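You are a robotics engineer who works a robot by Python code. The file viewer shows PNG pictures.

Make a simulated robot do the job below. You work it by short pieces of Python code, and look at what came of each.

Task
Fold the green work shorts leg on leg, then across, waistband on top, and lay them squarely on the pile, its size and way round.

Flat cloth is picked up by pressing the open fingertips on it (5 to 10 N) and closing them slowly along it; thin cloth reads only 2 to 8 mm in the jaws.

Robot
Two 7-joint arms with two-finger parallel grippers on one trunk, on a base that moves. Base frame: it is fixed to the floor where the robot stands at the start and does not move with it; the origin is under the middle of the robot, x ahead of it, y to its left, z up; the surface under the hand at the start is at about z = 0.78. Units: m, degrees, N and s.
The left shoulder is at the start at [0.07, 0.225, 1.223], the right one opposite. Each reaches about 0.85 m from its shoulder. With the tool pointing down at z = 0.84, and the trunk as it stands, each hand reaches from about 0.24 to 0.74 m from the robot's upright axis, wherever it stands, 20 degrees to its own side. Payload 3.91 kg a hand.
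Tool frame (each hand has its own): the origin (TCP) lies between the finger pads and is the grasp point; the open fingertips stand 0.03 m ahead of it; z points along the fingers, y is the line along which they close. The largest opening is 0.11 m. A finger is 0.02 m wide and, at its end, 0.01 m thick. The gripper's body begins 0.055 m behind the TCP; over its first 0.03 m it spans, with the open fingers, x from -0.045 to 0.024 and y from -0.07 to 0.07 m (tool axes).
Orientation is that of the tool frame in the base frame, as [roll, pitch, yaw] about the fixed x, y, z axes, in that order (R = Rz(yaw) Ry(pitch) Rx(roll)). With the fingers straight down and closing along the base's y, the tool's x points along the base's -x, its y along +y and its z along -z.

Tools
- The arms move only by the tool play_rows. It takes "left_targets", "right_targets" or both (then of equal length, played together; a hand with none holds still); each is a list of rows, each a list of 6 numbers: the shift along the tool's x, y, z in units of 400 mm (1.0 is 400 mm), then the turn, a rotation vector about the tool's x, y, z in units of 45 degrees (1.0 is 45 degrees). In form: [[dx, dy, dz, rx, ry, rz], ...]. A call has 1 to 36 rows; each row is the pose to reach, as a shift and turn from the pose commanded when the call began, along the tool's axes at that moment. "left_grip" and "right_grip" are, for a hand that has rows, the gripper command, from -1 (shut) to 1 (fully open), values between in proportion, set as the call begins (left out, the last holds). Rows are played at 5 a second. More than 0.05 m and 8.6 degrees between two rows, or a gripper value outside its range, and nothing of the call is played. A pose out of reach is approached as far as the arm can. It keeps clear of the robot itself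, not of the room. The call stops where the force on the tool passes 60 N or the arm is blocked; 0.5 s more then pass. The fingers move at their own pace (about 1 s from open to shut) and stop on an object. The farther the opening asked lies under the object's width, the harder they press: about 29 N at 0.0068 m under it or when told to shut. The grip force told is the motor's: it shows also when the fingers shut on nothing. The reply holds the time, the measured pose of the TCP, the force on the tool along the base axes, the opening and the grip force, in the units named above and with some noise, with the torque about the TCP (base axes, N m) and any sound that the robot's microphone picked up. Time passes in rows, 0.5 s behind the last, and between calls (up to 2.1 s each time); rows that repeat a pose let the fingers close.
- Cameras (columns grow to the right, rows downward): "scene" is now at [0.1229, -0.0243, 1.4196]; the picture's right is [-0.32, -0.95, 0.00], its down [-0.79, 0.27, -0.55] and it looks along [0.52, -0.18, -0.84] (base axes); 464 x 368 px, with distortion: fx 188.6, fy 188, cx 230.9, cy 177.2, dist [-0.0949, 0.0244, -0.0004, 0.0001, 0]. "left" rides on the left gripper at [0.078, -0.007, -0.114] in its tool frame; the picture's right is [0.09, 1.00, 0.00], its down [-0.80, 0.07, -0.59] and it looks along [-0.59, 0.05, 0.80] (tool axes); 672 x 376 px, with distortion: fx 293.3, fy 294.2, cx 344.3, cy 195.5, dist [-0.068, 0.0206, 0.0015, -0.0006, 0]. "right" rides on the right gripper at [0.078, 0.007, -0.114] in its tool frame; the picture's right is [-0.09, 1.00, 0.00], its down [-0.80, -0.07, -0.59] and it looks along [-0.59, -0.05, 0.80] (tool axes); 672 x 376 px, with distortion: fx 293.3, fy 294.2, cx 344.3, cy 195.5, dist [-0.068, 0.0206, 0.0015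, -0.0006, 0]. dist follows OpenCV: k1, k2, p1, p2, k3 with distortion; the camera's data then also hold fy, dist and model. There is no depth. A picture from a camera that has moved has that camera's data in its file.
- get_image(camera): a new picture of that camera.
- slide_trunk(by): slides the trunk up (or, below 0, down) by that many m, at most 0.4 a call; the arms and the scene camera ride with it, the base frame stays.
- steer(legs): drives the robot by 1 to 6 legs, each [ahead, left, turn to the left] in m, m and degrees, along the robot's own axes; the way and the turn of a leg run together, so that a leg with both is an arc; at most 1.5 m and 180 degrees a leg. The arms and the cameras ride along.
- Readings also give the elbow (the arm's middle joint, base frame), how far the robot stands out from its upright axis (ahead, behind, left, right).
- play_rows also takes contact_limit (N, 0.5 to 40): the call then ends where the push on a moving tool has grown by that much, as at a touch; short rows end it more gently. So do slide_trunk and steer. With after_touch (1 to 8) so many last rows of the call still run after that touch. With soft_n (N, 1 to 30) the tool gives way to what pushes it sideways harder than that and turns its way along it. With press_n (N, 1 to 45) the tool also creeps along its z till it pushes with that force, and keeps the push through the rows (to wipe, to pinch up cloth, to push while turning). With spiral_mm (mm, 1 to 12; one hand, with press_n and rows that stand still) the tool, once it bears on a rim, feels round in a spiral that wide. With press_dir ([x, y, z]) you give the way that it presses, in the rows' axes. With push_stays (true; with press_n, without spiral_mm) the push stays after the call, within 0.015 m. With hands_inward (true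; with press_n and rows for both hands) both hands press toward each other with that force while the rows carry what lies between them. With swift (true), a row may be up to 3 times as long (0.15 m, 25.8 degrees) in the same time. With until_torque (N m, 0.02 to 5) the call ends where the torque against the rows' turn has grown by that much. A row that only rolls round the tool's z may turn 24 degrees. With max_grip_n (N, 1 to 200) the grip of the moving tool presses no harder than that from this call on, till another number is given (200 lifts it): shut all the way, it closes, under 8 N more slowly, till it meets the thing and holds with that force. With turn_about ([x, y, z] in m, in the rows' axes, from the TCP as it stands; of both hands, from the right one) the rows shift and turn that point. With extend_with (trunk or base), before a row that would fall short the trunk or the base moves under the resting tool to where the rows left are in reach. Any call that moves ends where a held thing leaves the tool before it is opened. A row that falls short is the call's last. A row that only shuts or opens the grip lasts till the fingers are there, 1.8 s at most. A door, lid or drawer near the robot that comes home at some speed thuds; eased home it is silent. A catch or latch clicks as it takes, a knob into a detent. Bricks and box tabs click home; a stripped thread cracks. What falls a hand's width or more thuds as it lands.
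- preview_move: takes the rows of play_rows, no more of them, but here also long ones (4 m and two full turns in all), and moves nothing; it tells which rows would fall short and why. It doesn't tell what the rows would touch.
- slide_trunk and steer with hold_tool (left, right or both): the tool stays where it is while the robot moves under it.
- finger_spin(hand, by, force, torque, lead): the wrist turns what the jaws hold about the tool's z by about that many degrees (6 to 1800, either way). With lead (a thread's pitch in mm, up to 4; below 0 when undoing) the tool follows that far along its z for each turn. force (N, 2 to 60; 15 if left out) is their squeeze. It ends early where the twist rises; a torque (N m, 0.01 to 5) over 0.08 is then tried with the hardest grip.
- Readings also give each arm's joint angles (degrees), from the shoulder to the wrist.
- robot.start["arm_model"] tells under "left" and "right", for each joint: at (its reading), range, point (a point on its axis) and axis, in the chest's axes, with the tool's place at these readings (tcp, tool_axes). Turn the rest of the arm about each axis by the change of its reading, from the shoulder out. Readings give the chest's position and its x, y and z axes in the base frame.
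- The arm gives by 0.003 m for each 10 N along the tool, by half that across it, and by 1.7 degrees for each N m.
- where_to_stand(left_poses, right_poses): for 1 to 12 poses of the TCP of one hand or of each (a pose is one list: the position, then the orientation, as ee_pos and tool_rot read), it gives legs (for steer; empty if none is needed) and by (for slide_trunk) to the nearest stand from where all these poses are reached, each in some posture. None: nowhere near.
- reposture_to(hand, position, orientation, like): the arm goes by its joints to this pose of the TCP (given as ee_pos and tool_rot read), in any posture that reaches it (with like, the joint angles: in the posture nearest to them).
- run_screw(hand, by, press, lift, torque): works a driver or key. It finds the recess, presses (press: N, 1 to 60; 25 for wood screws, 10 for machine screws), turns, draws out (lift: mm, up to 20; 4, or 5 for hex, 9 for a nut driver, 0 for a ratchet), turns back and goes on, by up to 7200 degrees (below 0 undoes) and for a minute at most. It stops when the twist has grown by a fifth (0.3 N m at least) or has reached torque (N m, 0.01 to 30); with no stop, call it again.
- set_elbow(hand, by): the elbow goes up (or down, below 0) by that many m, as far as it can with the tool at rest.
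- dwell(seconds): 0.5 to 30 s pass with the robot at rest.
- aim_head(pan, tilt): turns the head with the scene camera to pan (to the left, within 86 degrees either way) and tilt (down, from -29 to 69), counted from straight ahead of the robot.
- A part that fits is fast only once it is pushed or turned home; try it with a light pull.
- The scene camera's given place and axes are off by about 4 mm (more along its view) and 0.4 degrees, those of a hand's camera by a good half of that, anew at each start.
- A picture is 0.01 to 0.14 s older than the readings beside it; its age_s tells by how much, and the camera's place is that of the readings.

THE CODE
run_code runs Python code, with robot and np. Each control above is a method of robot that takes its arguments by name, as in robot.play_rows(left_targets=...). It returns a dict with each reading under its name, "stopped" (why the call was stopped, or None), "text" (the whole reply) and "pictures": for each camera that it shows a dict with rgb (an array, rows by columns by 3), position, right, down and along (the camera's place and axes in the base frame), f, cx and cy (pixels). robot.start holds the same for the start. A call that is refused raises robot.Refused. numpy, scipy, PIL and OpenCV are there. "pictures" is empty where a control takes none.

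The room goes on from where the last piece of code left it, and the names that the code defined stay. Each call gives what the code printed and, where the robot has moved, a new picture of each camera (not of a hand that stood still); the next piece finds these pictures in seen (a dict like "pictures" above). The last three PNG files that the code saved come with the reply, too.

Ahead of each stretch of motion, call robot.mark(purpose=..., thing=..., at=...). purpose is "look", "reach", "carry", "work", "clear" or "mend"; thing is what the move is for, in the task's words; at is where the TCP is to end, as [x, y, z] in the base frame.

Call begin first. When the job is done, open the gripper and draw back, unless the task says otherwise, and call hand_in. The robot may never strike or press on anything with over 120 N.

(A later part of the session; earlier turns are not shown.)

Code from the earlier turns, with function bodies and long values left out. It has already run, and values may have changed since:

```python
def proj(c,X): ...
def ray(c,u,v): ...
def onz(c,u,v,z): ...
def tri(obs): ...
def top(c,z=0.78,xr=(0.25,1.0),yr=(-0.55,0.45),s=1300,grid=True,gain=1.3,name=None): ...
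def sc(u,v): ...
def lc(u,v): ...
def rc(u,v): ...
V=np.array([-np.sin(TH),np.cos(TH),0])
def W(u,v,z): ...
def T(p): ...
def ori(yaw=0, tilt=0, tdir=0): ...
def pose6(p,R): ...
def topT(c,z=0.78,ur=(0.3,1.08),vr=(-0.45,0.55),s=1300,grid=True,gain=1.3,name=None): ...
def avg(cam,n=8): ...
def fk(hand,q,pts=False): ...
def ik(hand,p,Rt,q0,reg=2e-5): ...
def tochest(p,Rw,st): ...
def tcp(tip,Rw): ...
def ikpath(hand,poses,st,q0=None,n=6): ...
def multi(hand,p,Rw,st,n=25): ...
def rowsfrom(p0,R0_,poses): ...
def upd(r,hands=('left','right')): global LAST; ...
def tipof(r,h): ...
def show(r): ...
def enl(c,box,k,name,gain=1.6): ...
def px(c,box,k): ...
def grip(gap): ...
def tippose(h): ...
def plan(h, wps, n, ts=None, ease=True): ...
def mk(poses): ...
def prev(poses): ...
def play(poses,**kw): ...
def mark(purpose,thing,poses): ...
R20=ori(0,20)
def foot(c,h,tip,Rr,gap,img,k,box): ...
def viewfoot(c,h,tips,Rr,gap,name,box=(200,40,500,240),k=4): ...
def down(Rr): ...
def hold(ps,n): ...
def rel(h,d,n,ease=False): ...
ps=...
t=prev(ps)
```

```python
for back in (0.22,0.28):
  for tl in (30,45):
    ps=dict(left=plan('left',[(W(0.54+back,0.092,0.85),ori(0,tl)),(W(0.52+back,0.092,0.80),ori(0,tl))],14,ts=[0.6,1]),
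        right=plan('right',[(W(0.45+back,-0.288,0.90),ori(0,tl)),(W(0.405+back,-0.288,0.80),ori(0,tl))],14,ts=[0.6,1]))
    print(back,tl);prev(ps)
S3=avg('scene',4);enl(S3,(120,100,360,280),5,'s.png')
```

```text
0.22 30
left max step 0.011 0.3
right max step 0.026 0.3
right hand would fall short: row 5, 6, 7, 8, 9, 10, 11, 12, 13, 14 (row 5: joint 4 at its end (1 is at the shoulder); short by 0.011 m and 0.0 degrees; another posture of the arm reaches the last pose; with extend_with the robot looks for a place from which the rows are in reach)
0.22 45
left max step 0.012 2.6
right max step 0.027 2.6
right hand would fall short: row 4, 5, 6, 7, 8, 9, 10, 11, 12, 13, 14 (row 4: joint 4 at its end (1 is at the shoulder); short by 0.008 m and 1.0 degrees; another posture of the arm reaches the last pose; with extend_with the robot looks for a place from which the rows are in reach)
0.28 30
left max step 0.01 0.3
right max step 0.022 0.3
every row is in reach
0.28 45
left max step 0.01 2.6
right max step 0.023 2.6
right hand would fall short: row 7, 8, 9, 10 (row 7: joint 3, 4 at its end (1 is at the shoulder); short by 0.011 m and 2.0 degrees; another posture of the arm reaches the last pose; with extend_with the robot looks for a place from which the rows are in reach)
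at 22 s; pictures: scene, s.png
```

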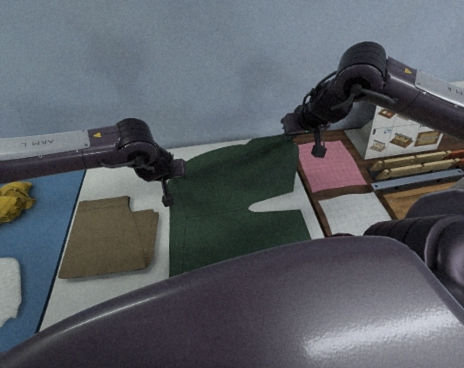

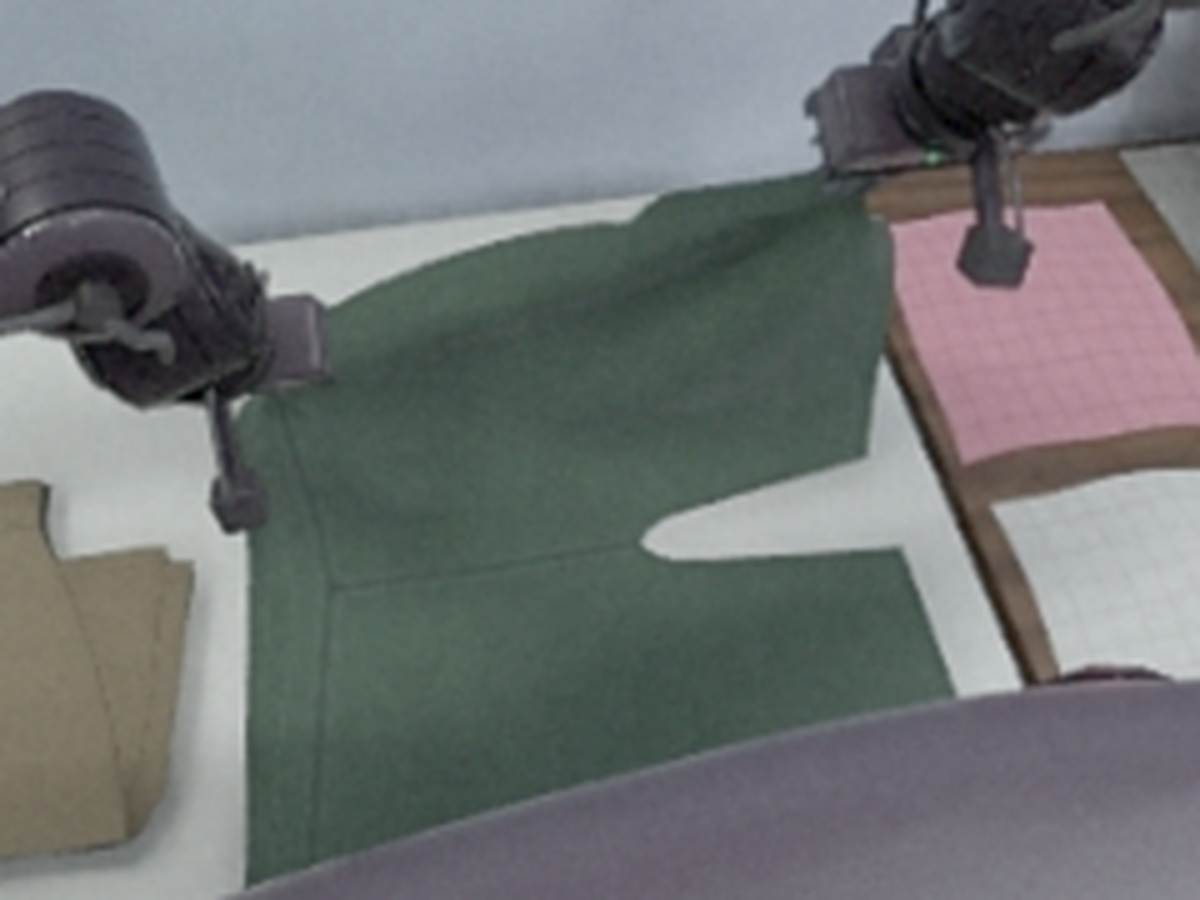

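```python
robot.mark(purpose='work',thing='fold the green work shorts leg on leg',at=[float(x) for x in tcp(W(0.575,0.092,0.898),ori(-9,28))])
r=robot.steer(legs=[[-0.230,0.097,-9]]);upd(r);show(r)
```

```text
stopped: None t 24.9
left tipT [0.579  0.0936 0.8987] rot [-179.9, 27.9, 162.4] F [-1.5, 0.3, 0.5] gap 0.01 gf 26.1 q [99.3, 24.9, -111.2, 108.6, -62.6, -24.3, 162.2]
right tipT [ 0.5297 -0.2846  1.0076] rot [-179.8, 27.9, 162.4] F [0.0, 2.6, -0.3] gap 0.0084 gf 28.8 q [106.3, 81.6, -95.6, 128.4, -80.8, -14.8, 144.1]
base [0.0673, 0.0354, -8.7] chest [0.0737, 0.0368, 1.2225]
at 25 s; pictures: scene, right, left
```

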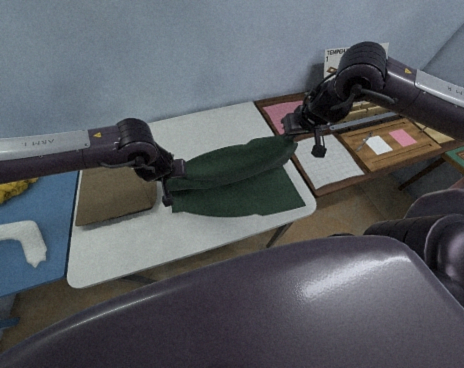

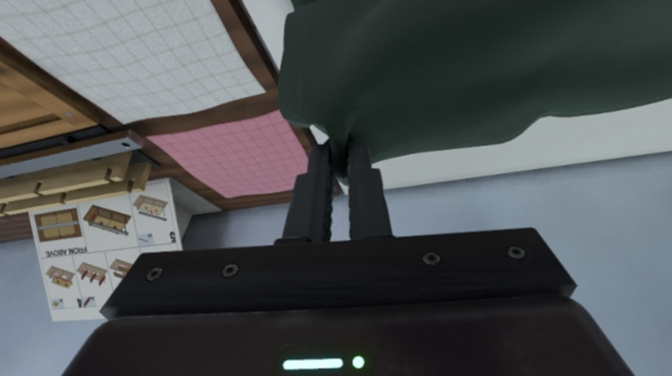

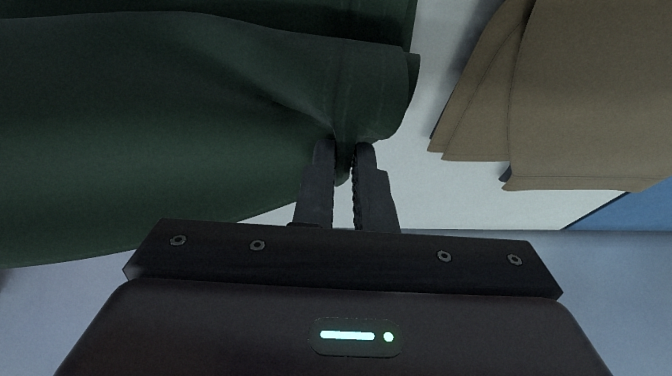

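```python
S4=avg('scene',6);enl(S4,(120,100,340,240),6,'s.png',gain=2.0)
topT(S4,ur=(0.3,0.95),vr=(-0.45,0.3),s=1500,name='l.png',gain=2.0)
```

```text
at 25 s; pictures: s.png, l.png
```

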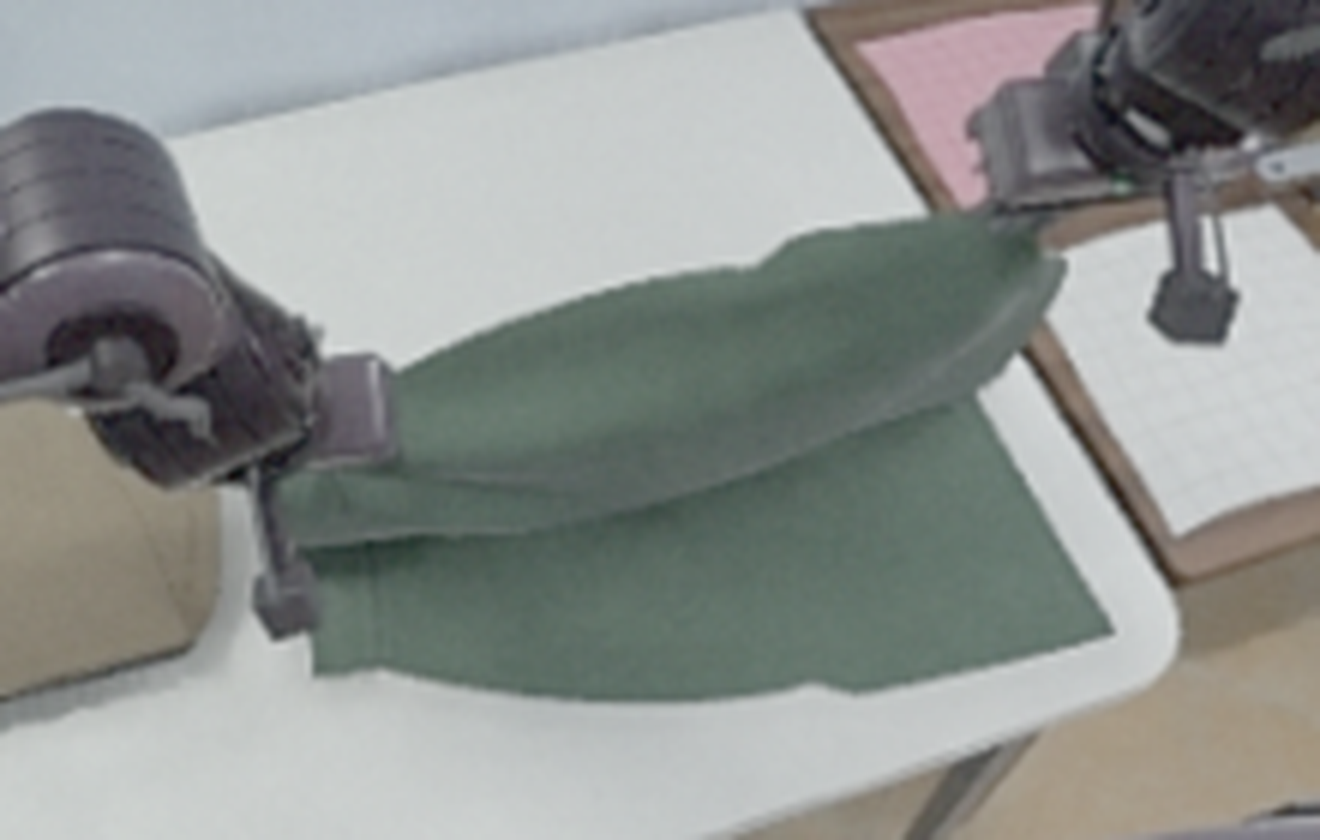

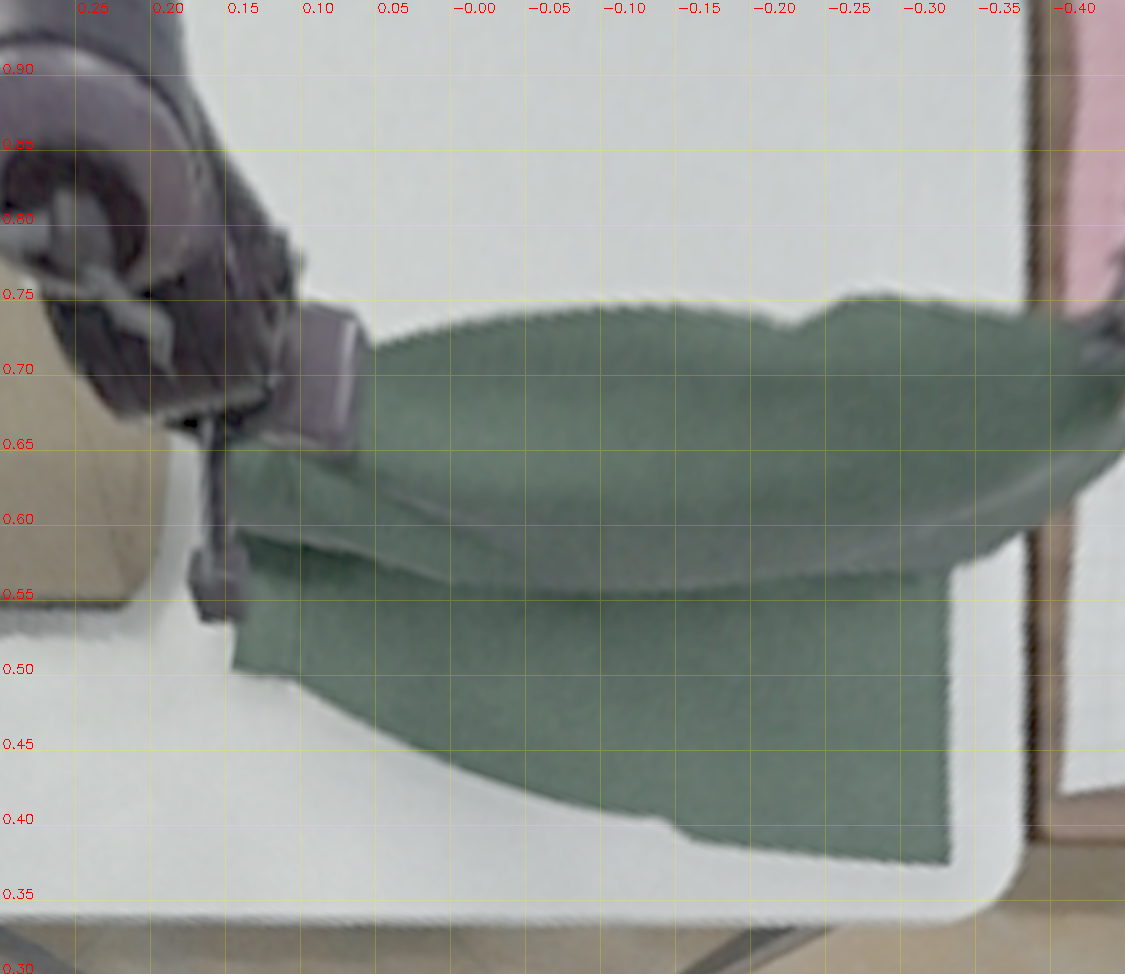

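```python
for tl,tr in ((62,65),(62,55),(55,45)):
    ps=dict(left=plan('left',[(W(0.562,0.092,0.865),ori(-5,40)),(W(0.552,0.092,0.838),ori(0,tl))],16,ts=[0.55,1]),
        right=plan('right',[(W(0.475,-0.287,0.90),ori(-5,36)),(W(0.44,-0.288,0.835),ori(0,tr))],16,ts=[0.55,1]))
    print(tl,tr);prev(ps)
```

```text
62 65
left max step 0.007 3.9
right max step 0.017 5.1
every row is in reach
62 55
left max step 0.007 3.9
right max step 0.017 3.4
every row is in reach
55 45
left max step 0.006 2.7
right max step 0.017 1.8
every row is in reach
at 25 s; pictures: scene
```

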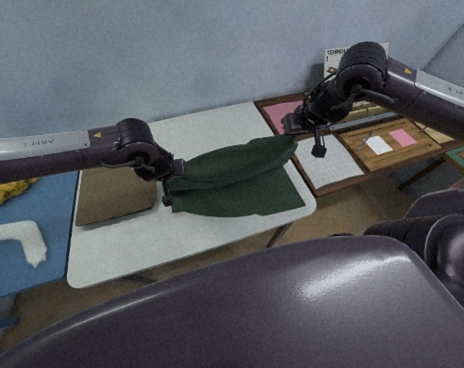

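```python
ps=dict(left=plan('left',[(W(0.562,0.092,0.865),ori(-5,42)),(W(0.552,0.092,0.838),ori(0,64))],16,ts=[0.55,1]),
    right=plan('right',[(W(0.475,-0.287,0.90),ori(-5,38)),(W(0.44,-0.288,0.835),ori(0,68))],16,ts=[0.55,1]))
t=prev(ps)
if 'short' not in t:
    mark('work','fold the green work shorts leg on leg',ps)
    r=play(ps)
    S4=avg('scene',6);enl(S4,(120,120,340,260),6,'s.png',gain=2.0)
    topT(S4,z=0.785,ur=(0.3,0.8),vr=(-0.45,0.3),s=1700,name='l.png',gain=2.0)
```

```text
left max step 0.007 3.9
right max step 0.017 5.3
every row is in reach
stopped: None t 28.9
left tipT [0.5519 0.0919 0.8383] rot [179.4, 64.1, 170.3] F [-3.3, 2.3, -2.5] gap 0.01 gf 26.2 q [78.7, 16.5, -124.3, 109.3, -48.6, -86.3, 171.0]
right tipT [ 0.4401 -0.2878  0.8352] rot [180.0, 68.1, 171.0] F [-1.2, 1.4, -2.0] gap 0.0084 gf 28.4 q [47.3, 79.7, -135.5, 121.2, 74.9, -20.3, 55.8]
base [0.0673, 0.0354, -8.7] chest [0.0728, 0.0364, 1.2231]
at 29 s; pictures: scene, right, left, s.png, l.png
```

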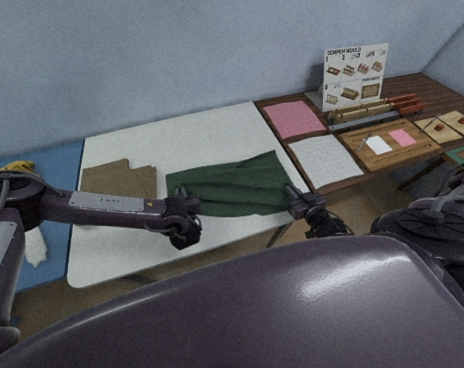

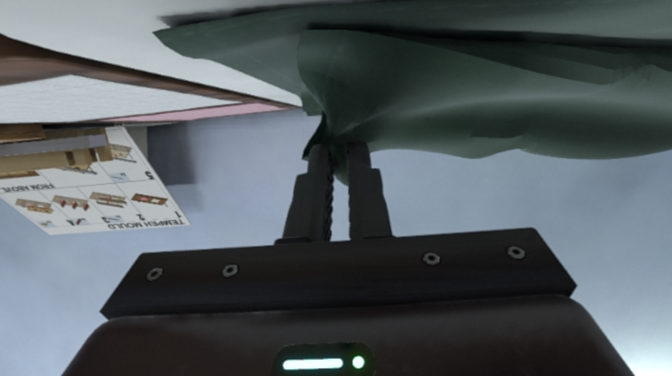

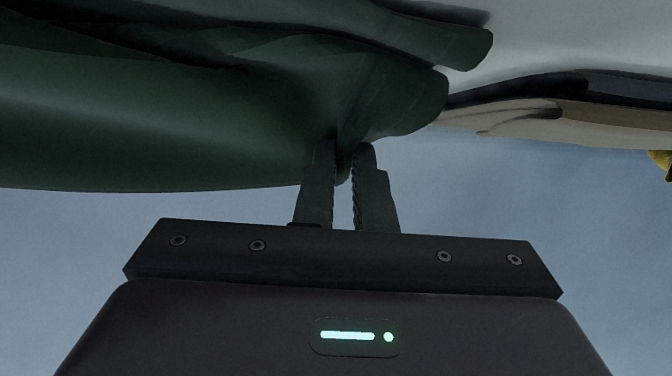

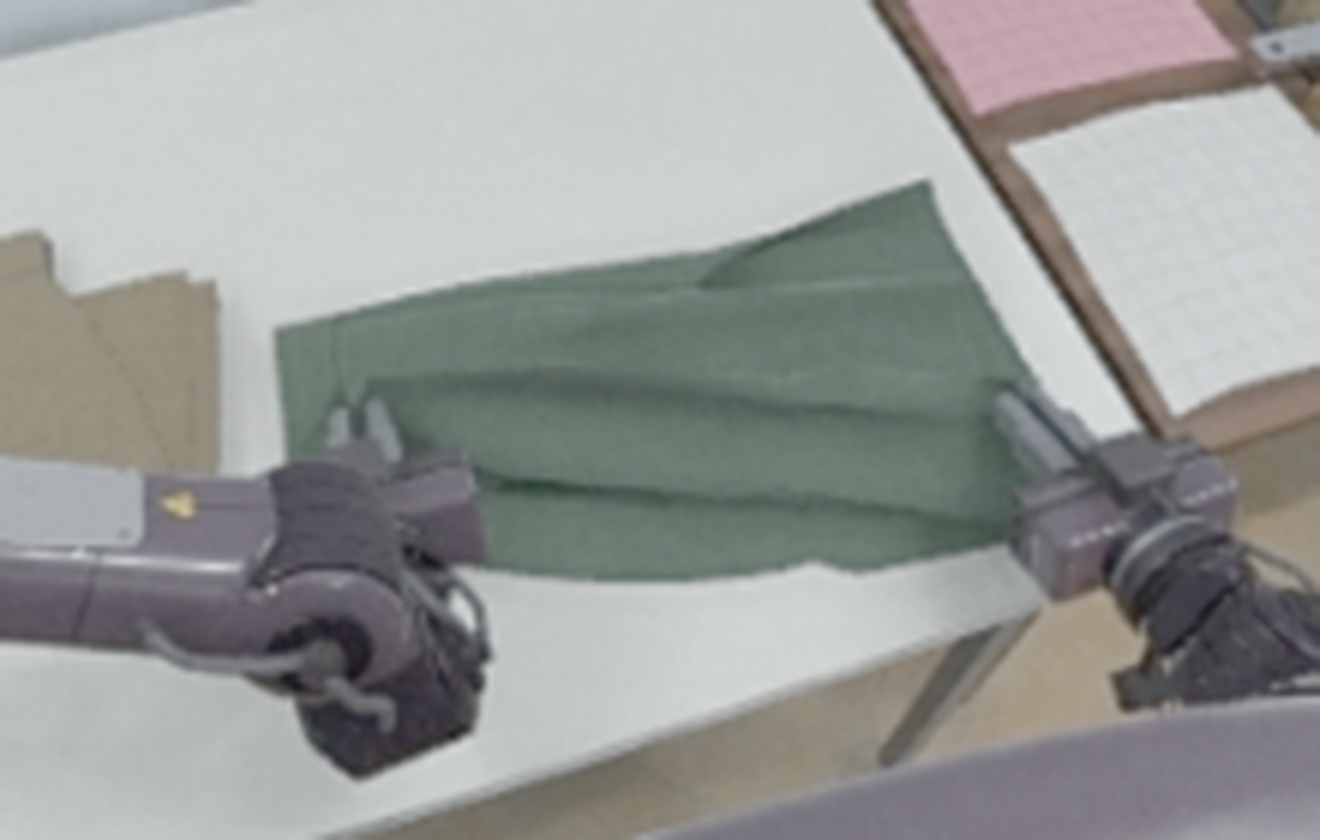

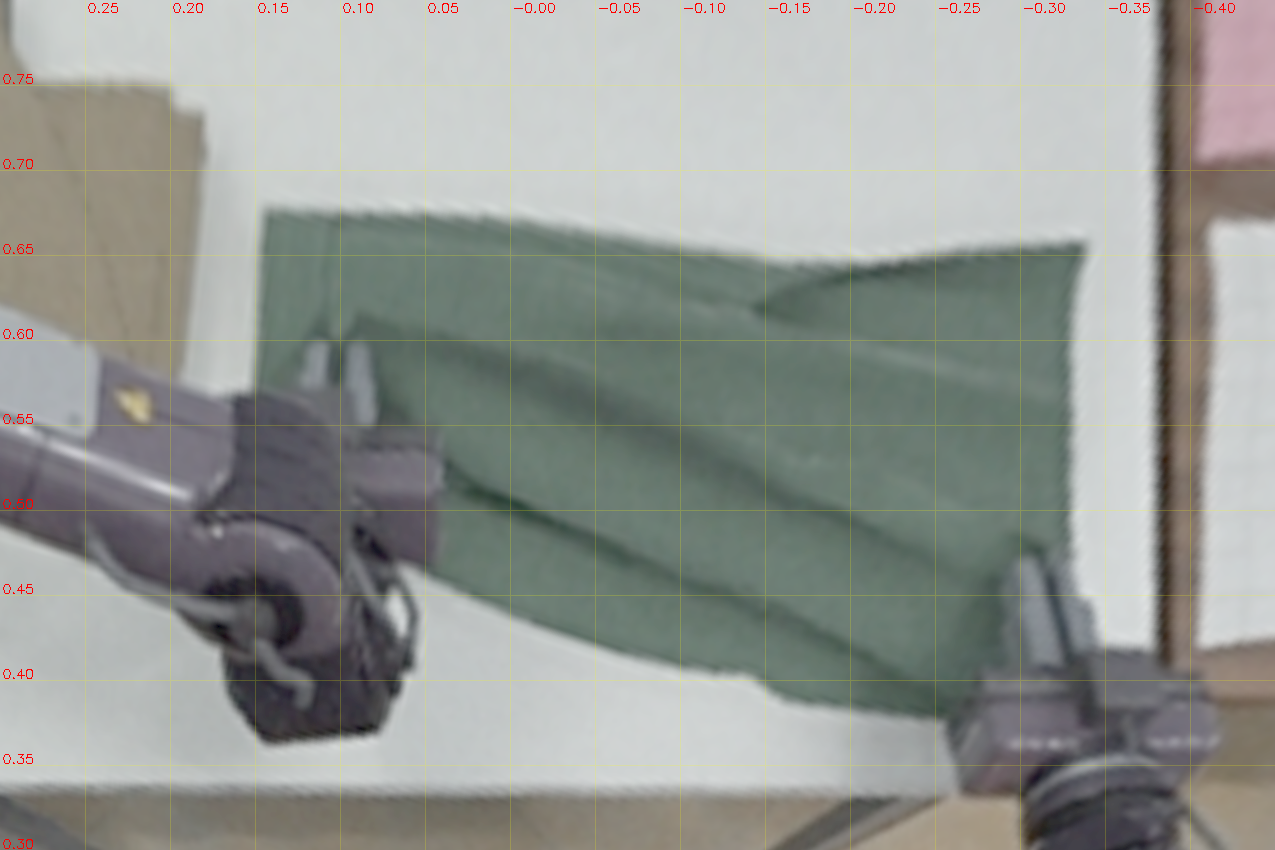

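```python
L4=avg('left',6);R4=avg('right',4)
enl(L4,(0,0,672,260),2,'l.png',gain=2.4);enl(R4,(0,0,672,260),2,'r.png',gain=2.2)
```

```text
at 29 s; pictures: l.png, r.png
```

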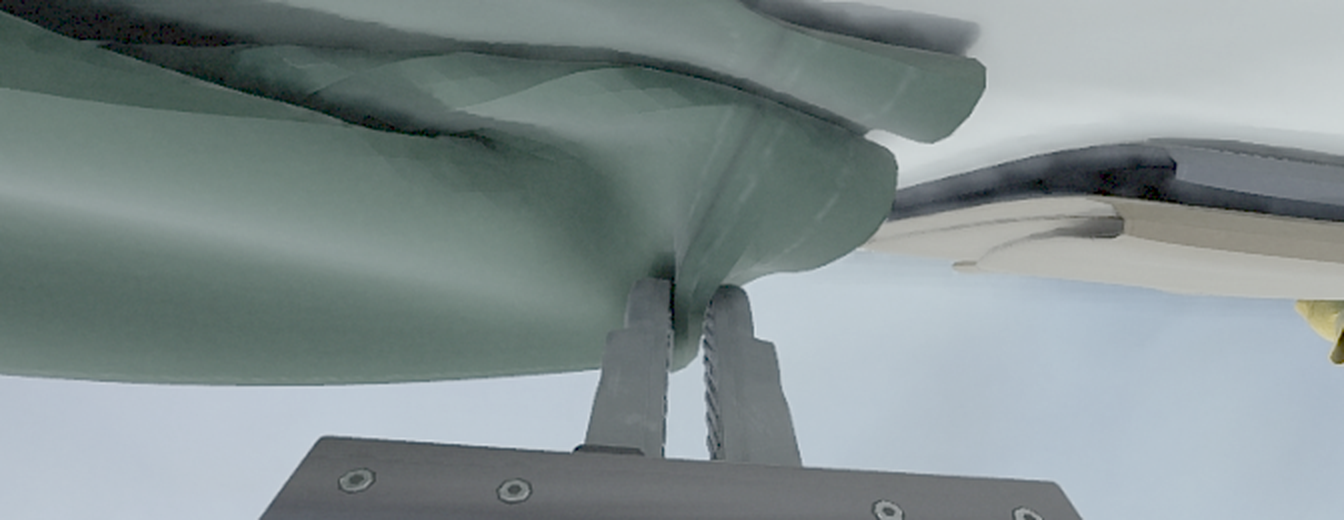

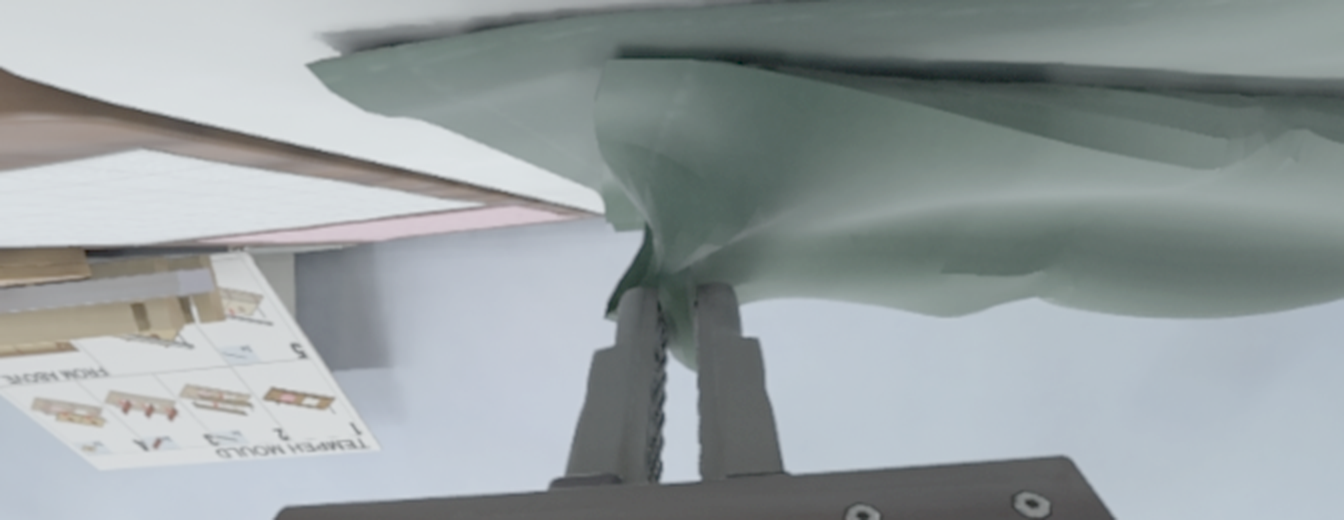

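```python
ps=dict(left=plan('left',[(W(0.60,0.092,0.885),ori(0,66)),(W(0.685,0.092,0.925),ori(0,68))],15,ts=[0.5,1]),
    right=plan('right',[(W(0.535,-0.288,0.945),ori(0,68)),(W(0.68,-0.288,1.03),ori(0,68))],15,ts=[0.5,1]))
t=prev(ps)
if 'short' not in t:
    mark('mend','bring the fold of the green work shorts back to the centre seam',ps)
    r=play(ps)
    S4=avg('scene',6);enl(S4,(120,100,340,240),6,'s.png',gain=2.0)
    L4=avg('left',4);R4=avg('right',3)
    enl(L4,(0,0,672,260),2,'l.png',gain=2.4);enl(R4,(0,0,672,260),2,'r.png',gain=2.2)
```

```text
left max step 0.014 0.3
right max step 0.026 0.0
every row is in reach
stopped: None t 33.0
left tipT [0.6854 0.0928 0.9246] rot [-179.1, 67.9, 172.0] F [-4.9, 3.4, -4.0] gap 0.0096 gf 26.4 q [91.0, 22.7, -121.4, 102.2, -24.7, -69.6, 142.8]
right tipT [ 0.6803 -0.2881  1.0293] rot [-179.9, 68.0, 171.0] F [-0.7, 1.1, -2.6] gap 0.0084 gf 27.9 q [66.7, 84.9, -82.8, 119.1, -6.7, -34.3, 93.1]
base [0.0673, 0.0354, -8.7] chest [0.0743, 0.0364, 1.2223]
at 34 s; pictures: scene, right, left, s.png, l.png, r.png
```

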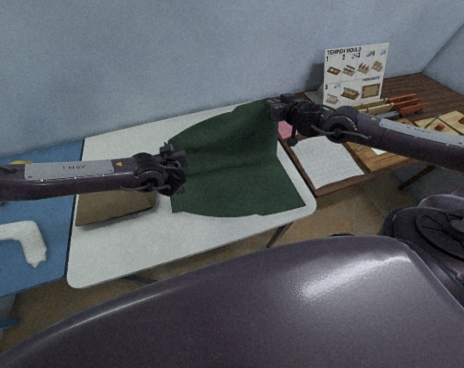

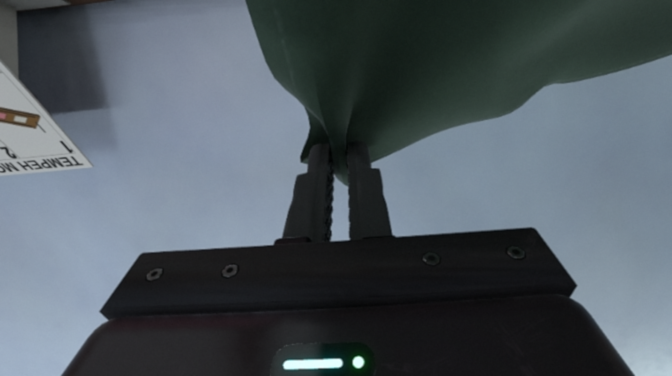

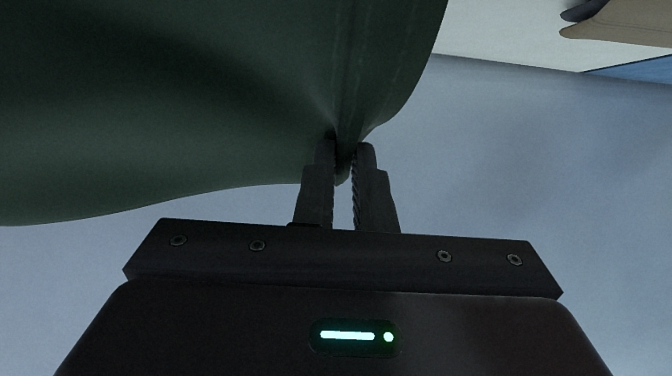

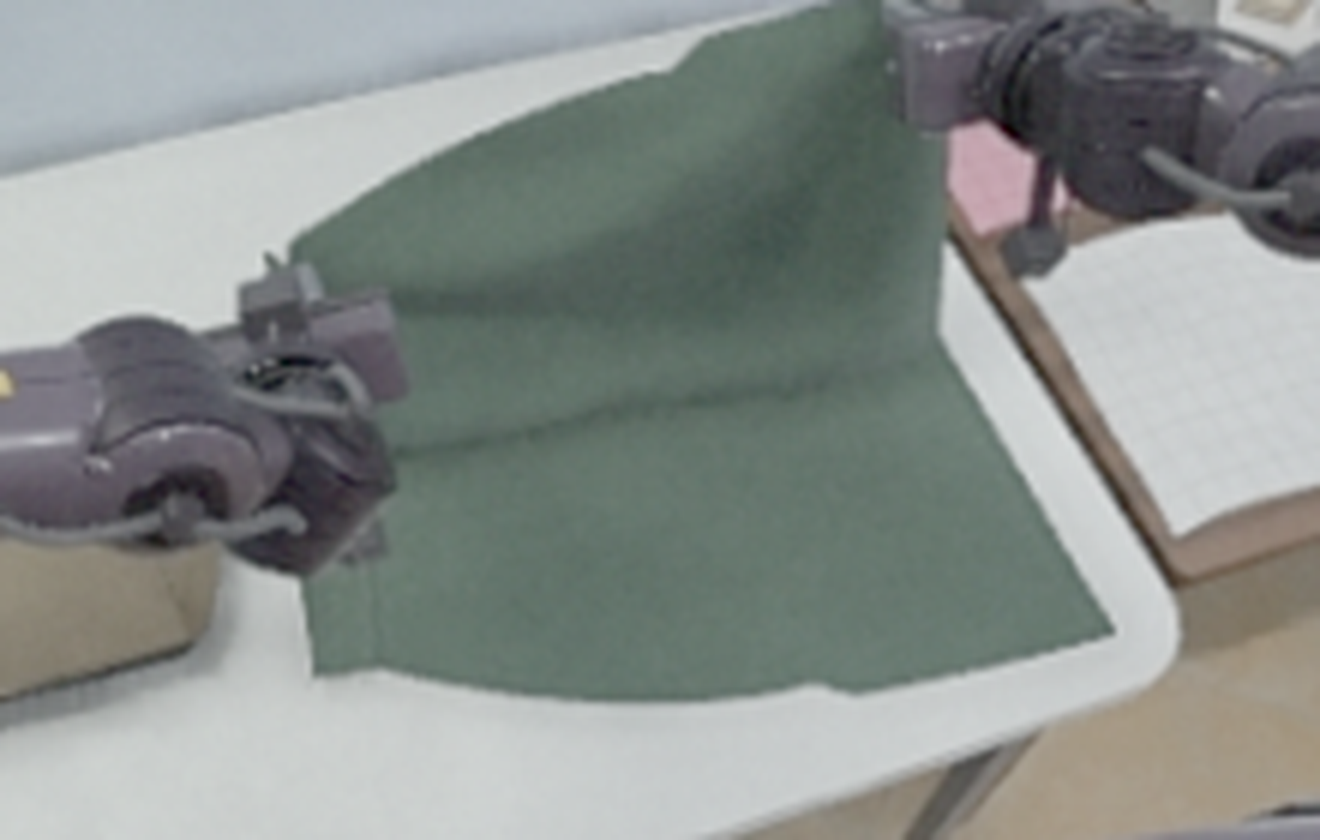

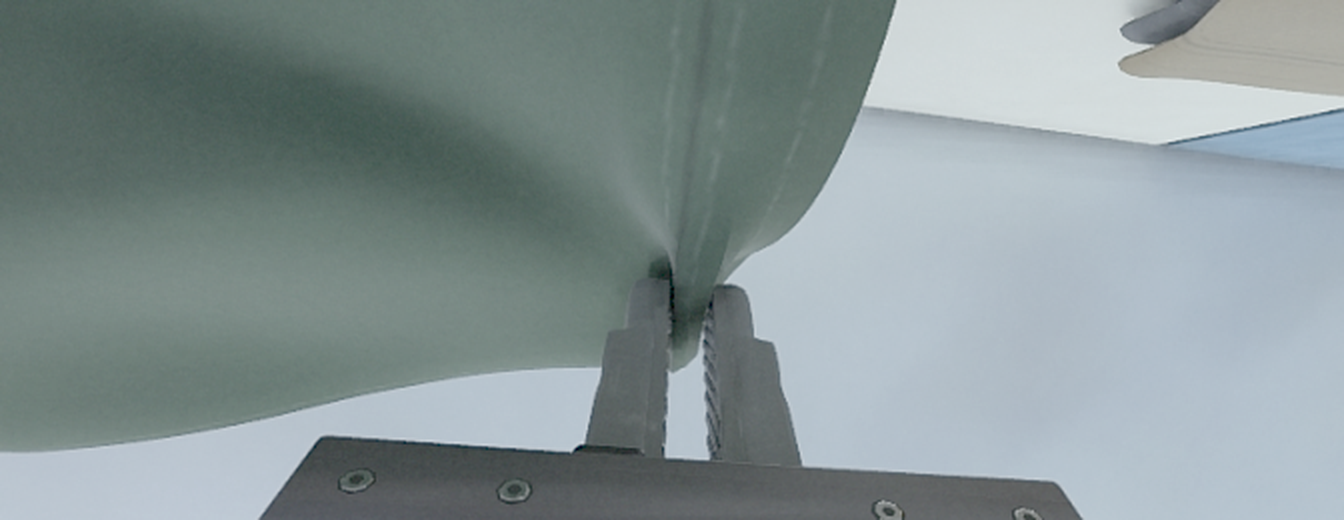

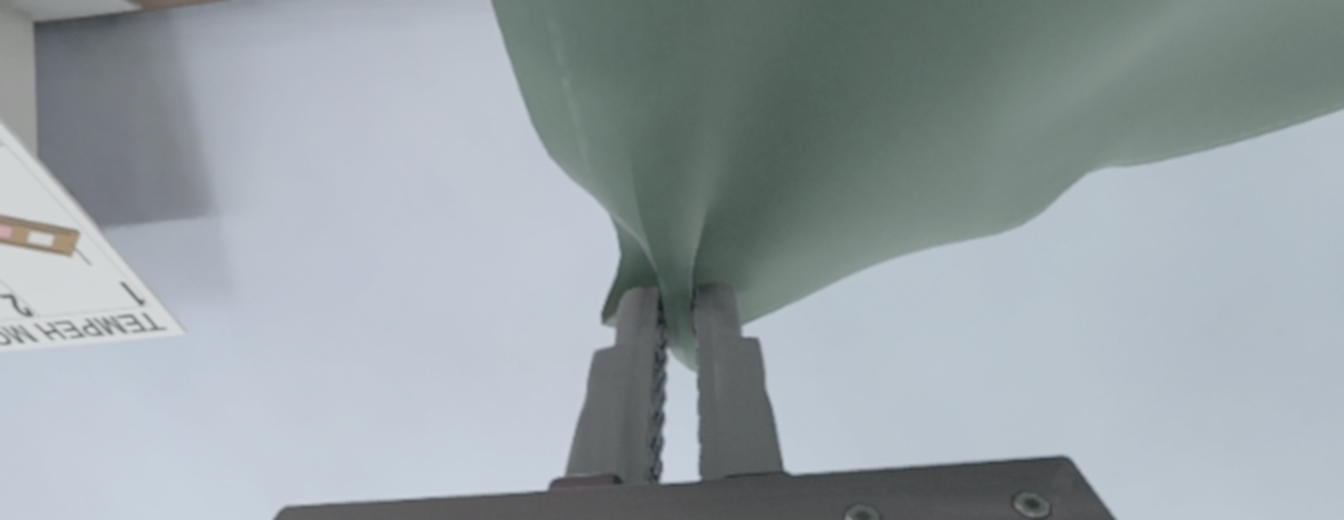

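```python
topT(S4,z=0.782,ur=(0.3,0.9),vr=(-0.45,0.3),s=1600,name='s.png',gain=2.0)
print(T(tippose('left')[0]),T(tippose('right')[0]))
```

```text
[0.68537354 0.09282427 0.92461466] [ 0.68031343 -0.28812585  1.02926182]
at 34 s; pictures: s.png
```

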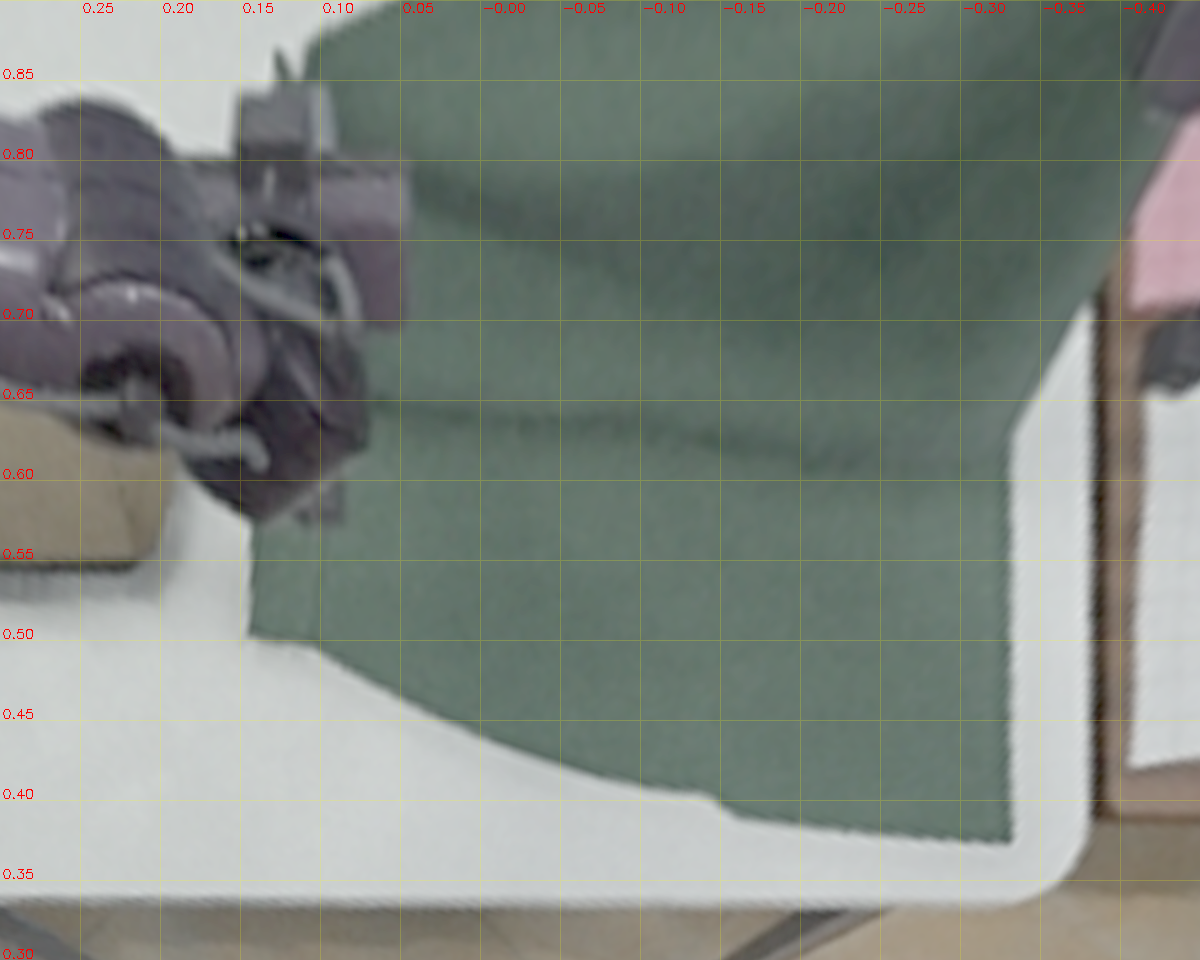

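```python
ps=dict(left=plan('left',[(W(0.718,0.092,0.948),ori(0,72))],5),right=plan('right',[(W(0.718,-0.288,1.06),ori(0,72))],5))
t=prev(ps)
if 'short' not in t:
    mark('mend','bring the fold of the green work shorts back to the centre seam',ps)
    r=play(ps)
    S4=avg('scene',6);enl(S4,(120,90,340,230),6,'s.png',gain=2.0)
    topT(S4,z=0.782,ur=(0.3,0.9),vr=(-0.45,0.3),s=1600,name='l.png',gain=2.0)
```

```text
left max step 0.01 1.0
right max step 0.012 1.0
every row is in reach
stopped: None t 35.3
left tipT [0.7178 0.0925 0.9481] rot [179.3, 72.1, 170.4] F [-4.0, 3.2, -3.8] gap 0.01 gf 25.9 q [94.6, 20.3, -124.6, 98.3, -20.0, -68.1, 141.0]
right tipT [ 0.7179 -0.2878  1.0591] rot [179.8, 71.8, 171.0] F [-1.0, 0.0, -4.2] gap 0.0084 gf 28.3 q [74.1, 80.4, -86.6, 113.6, -6.5, -33.0, 92.9]
base [0.0673, 0.0354, -8.7] chest [0.0746, 0.0363, 1.2223]
at 37 s; pictures: scene, right, left, s.png, l.png
```

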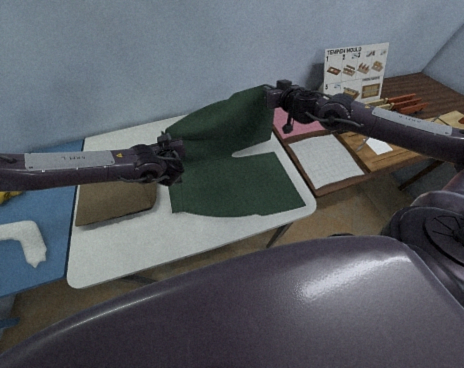

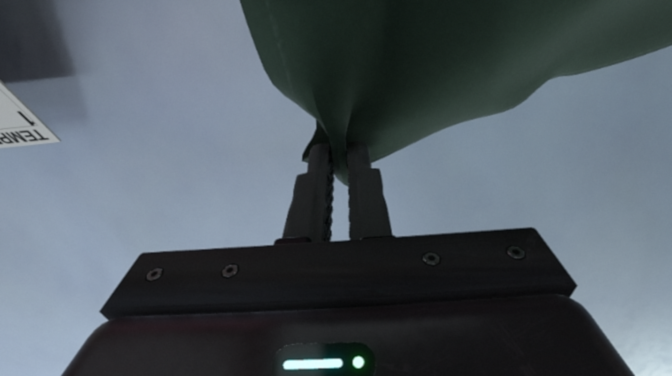

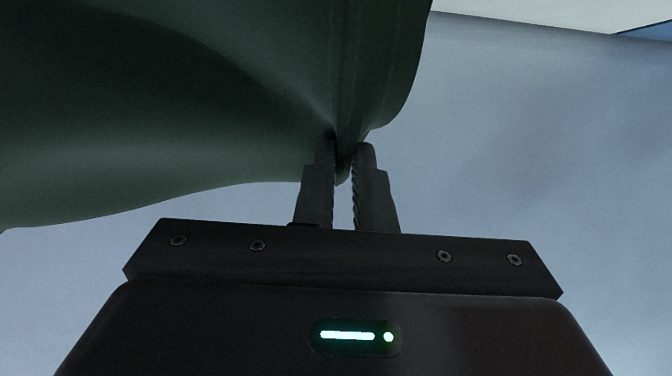

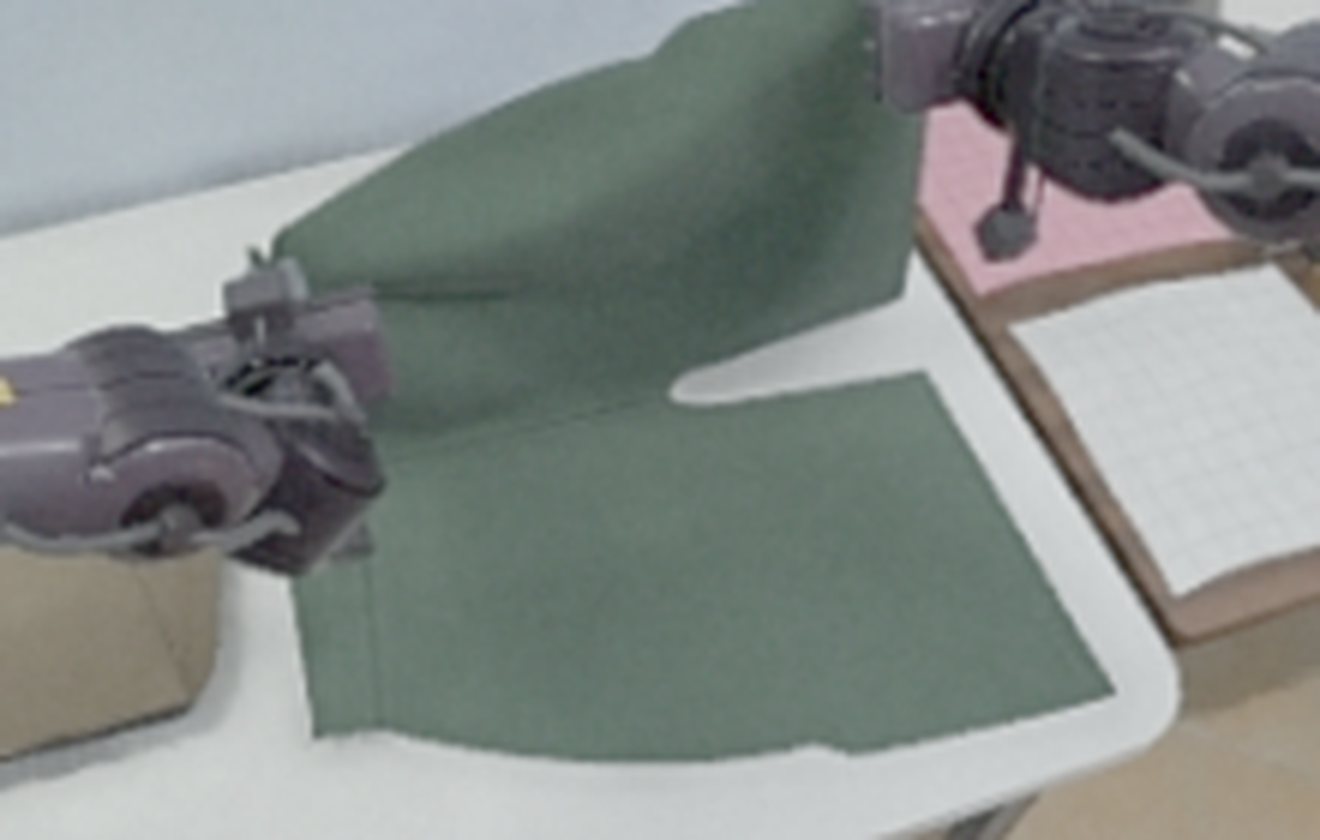

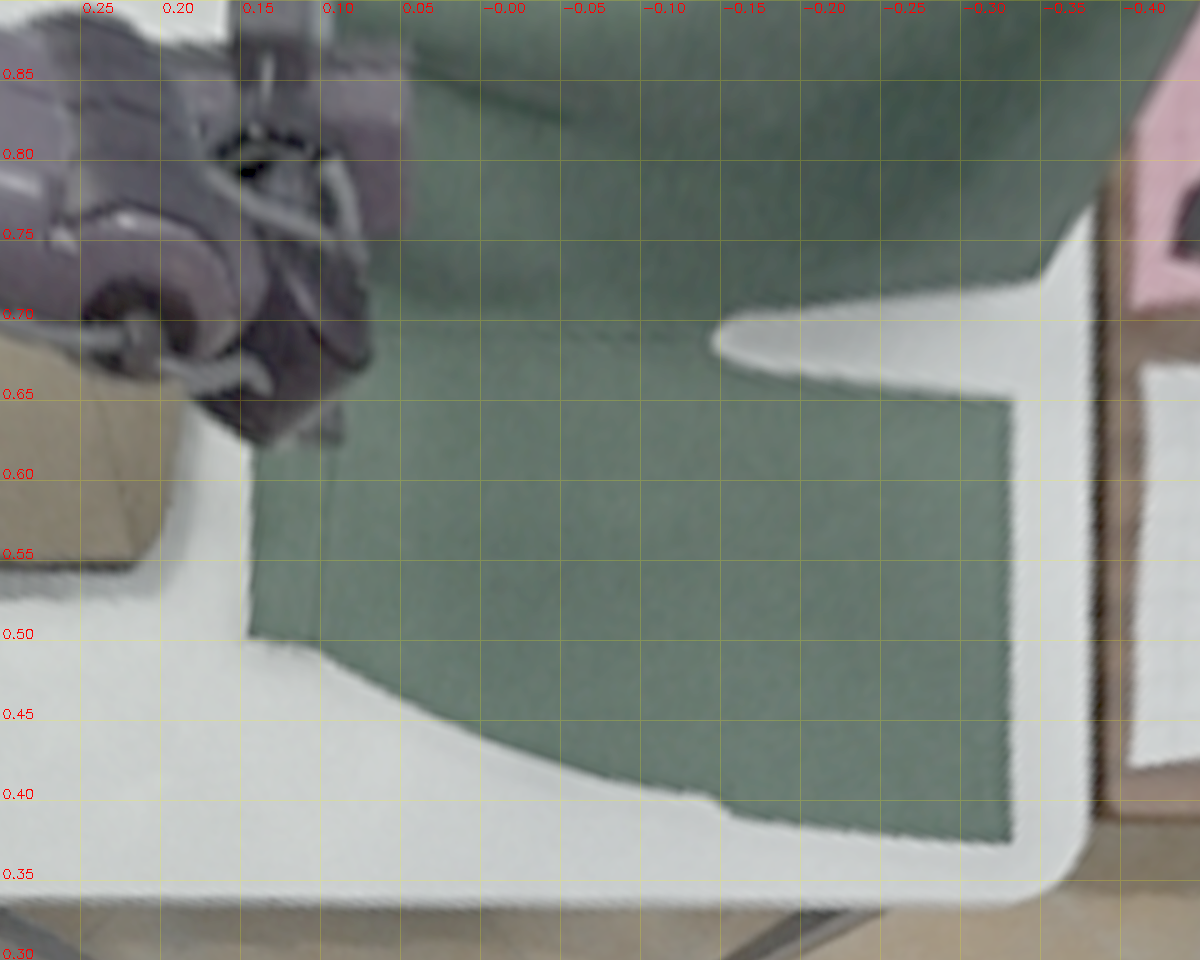

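```python
ps=dict(left=plan('left',[(W(0.665,0.092,0.905),ori(0,70)),(W(0.598,0.092,0.842),ori(0,66))],18,ts=[0.45,1]),
    right=plan('right',[(W(0.625,-0.288,0.975),ori(0,72)),(W(0.50,-0.288,0.848),ori(0,70))],18,ts=[0.45,1]))
t=prev(ps)
if 'short' not in t:
    mark('work','fold the green work shorts leg on leg',ps)
    r=play(ps)
    S4=avg('scene',6);enl(S4,(120,120,340,260),6,'s.png',gain=2.0)
    topT(S4,z=0.79,ur=(0.3,0.8),vr=(-0.45,0.3),s=1700,name='l.png',gain=2.0)
```

```text
left max step 0.011 0.5
right max step 0.022 0.3
every row is in reach
stopped: None t 41.4
left tipT [0.5973 0.0912 0.8417] rot [-179.9, 66.1, 171.1] F [-1.6, 2.5, -2.5] gap 0.0096 gf 25.9 q [84.6, 17.0, -132.5, 106.0, -15.1, -80.8, 145.3]
right tipT [ 0.5    -0.2879  0.8477] rot [179.5, 70.0, 170.5] F [-1.1, 1.5, -2.0] gap 0.0084 gf 28.5 q [37.3, 81.2, -112.3, 119.2, 62.6, -22.8, 59.4]
base [0.0673, 0.0354, -8.7] chest [0.0732, 0.0365, 1.2219]
at 42 s; pictures: scene, right, left, s.png, l.png
```

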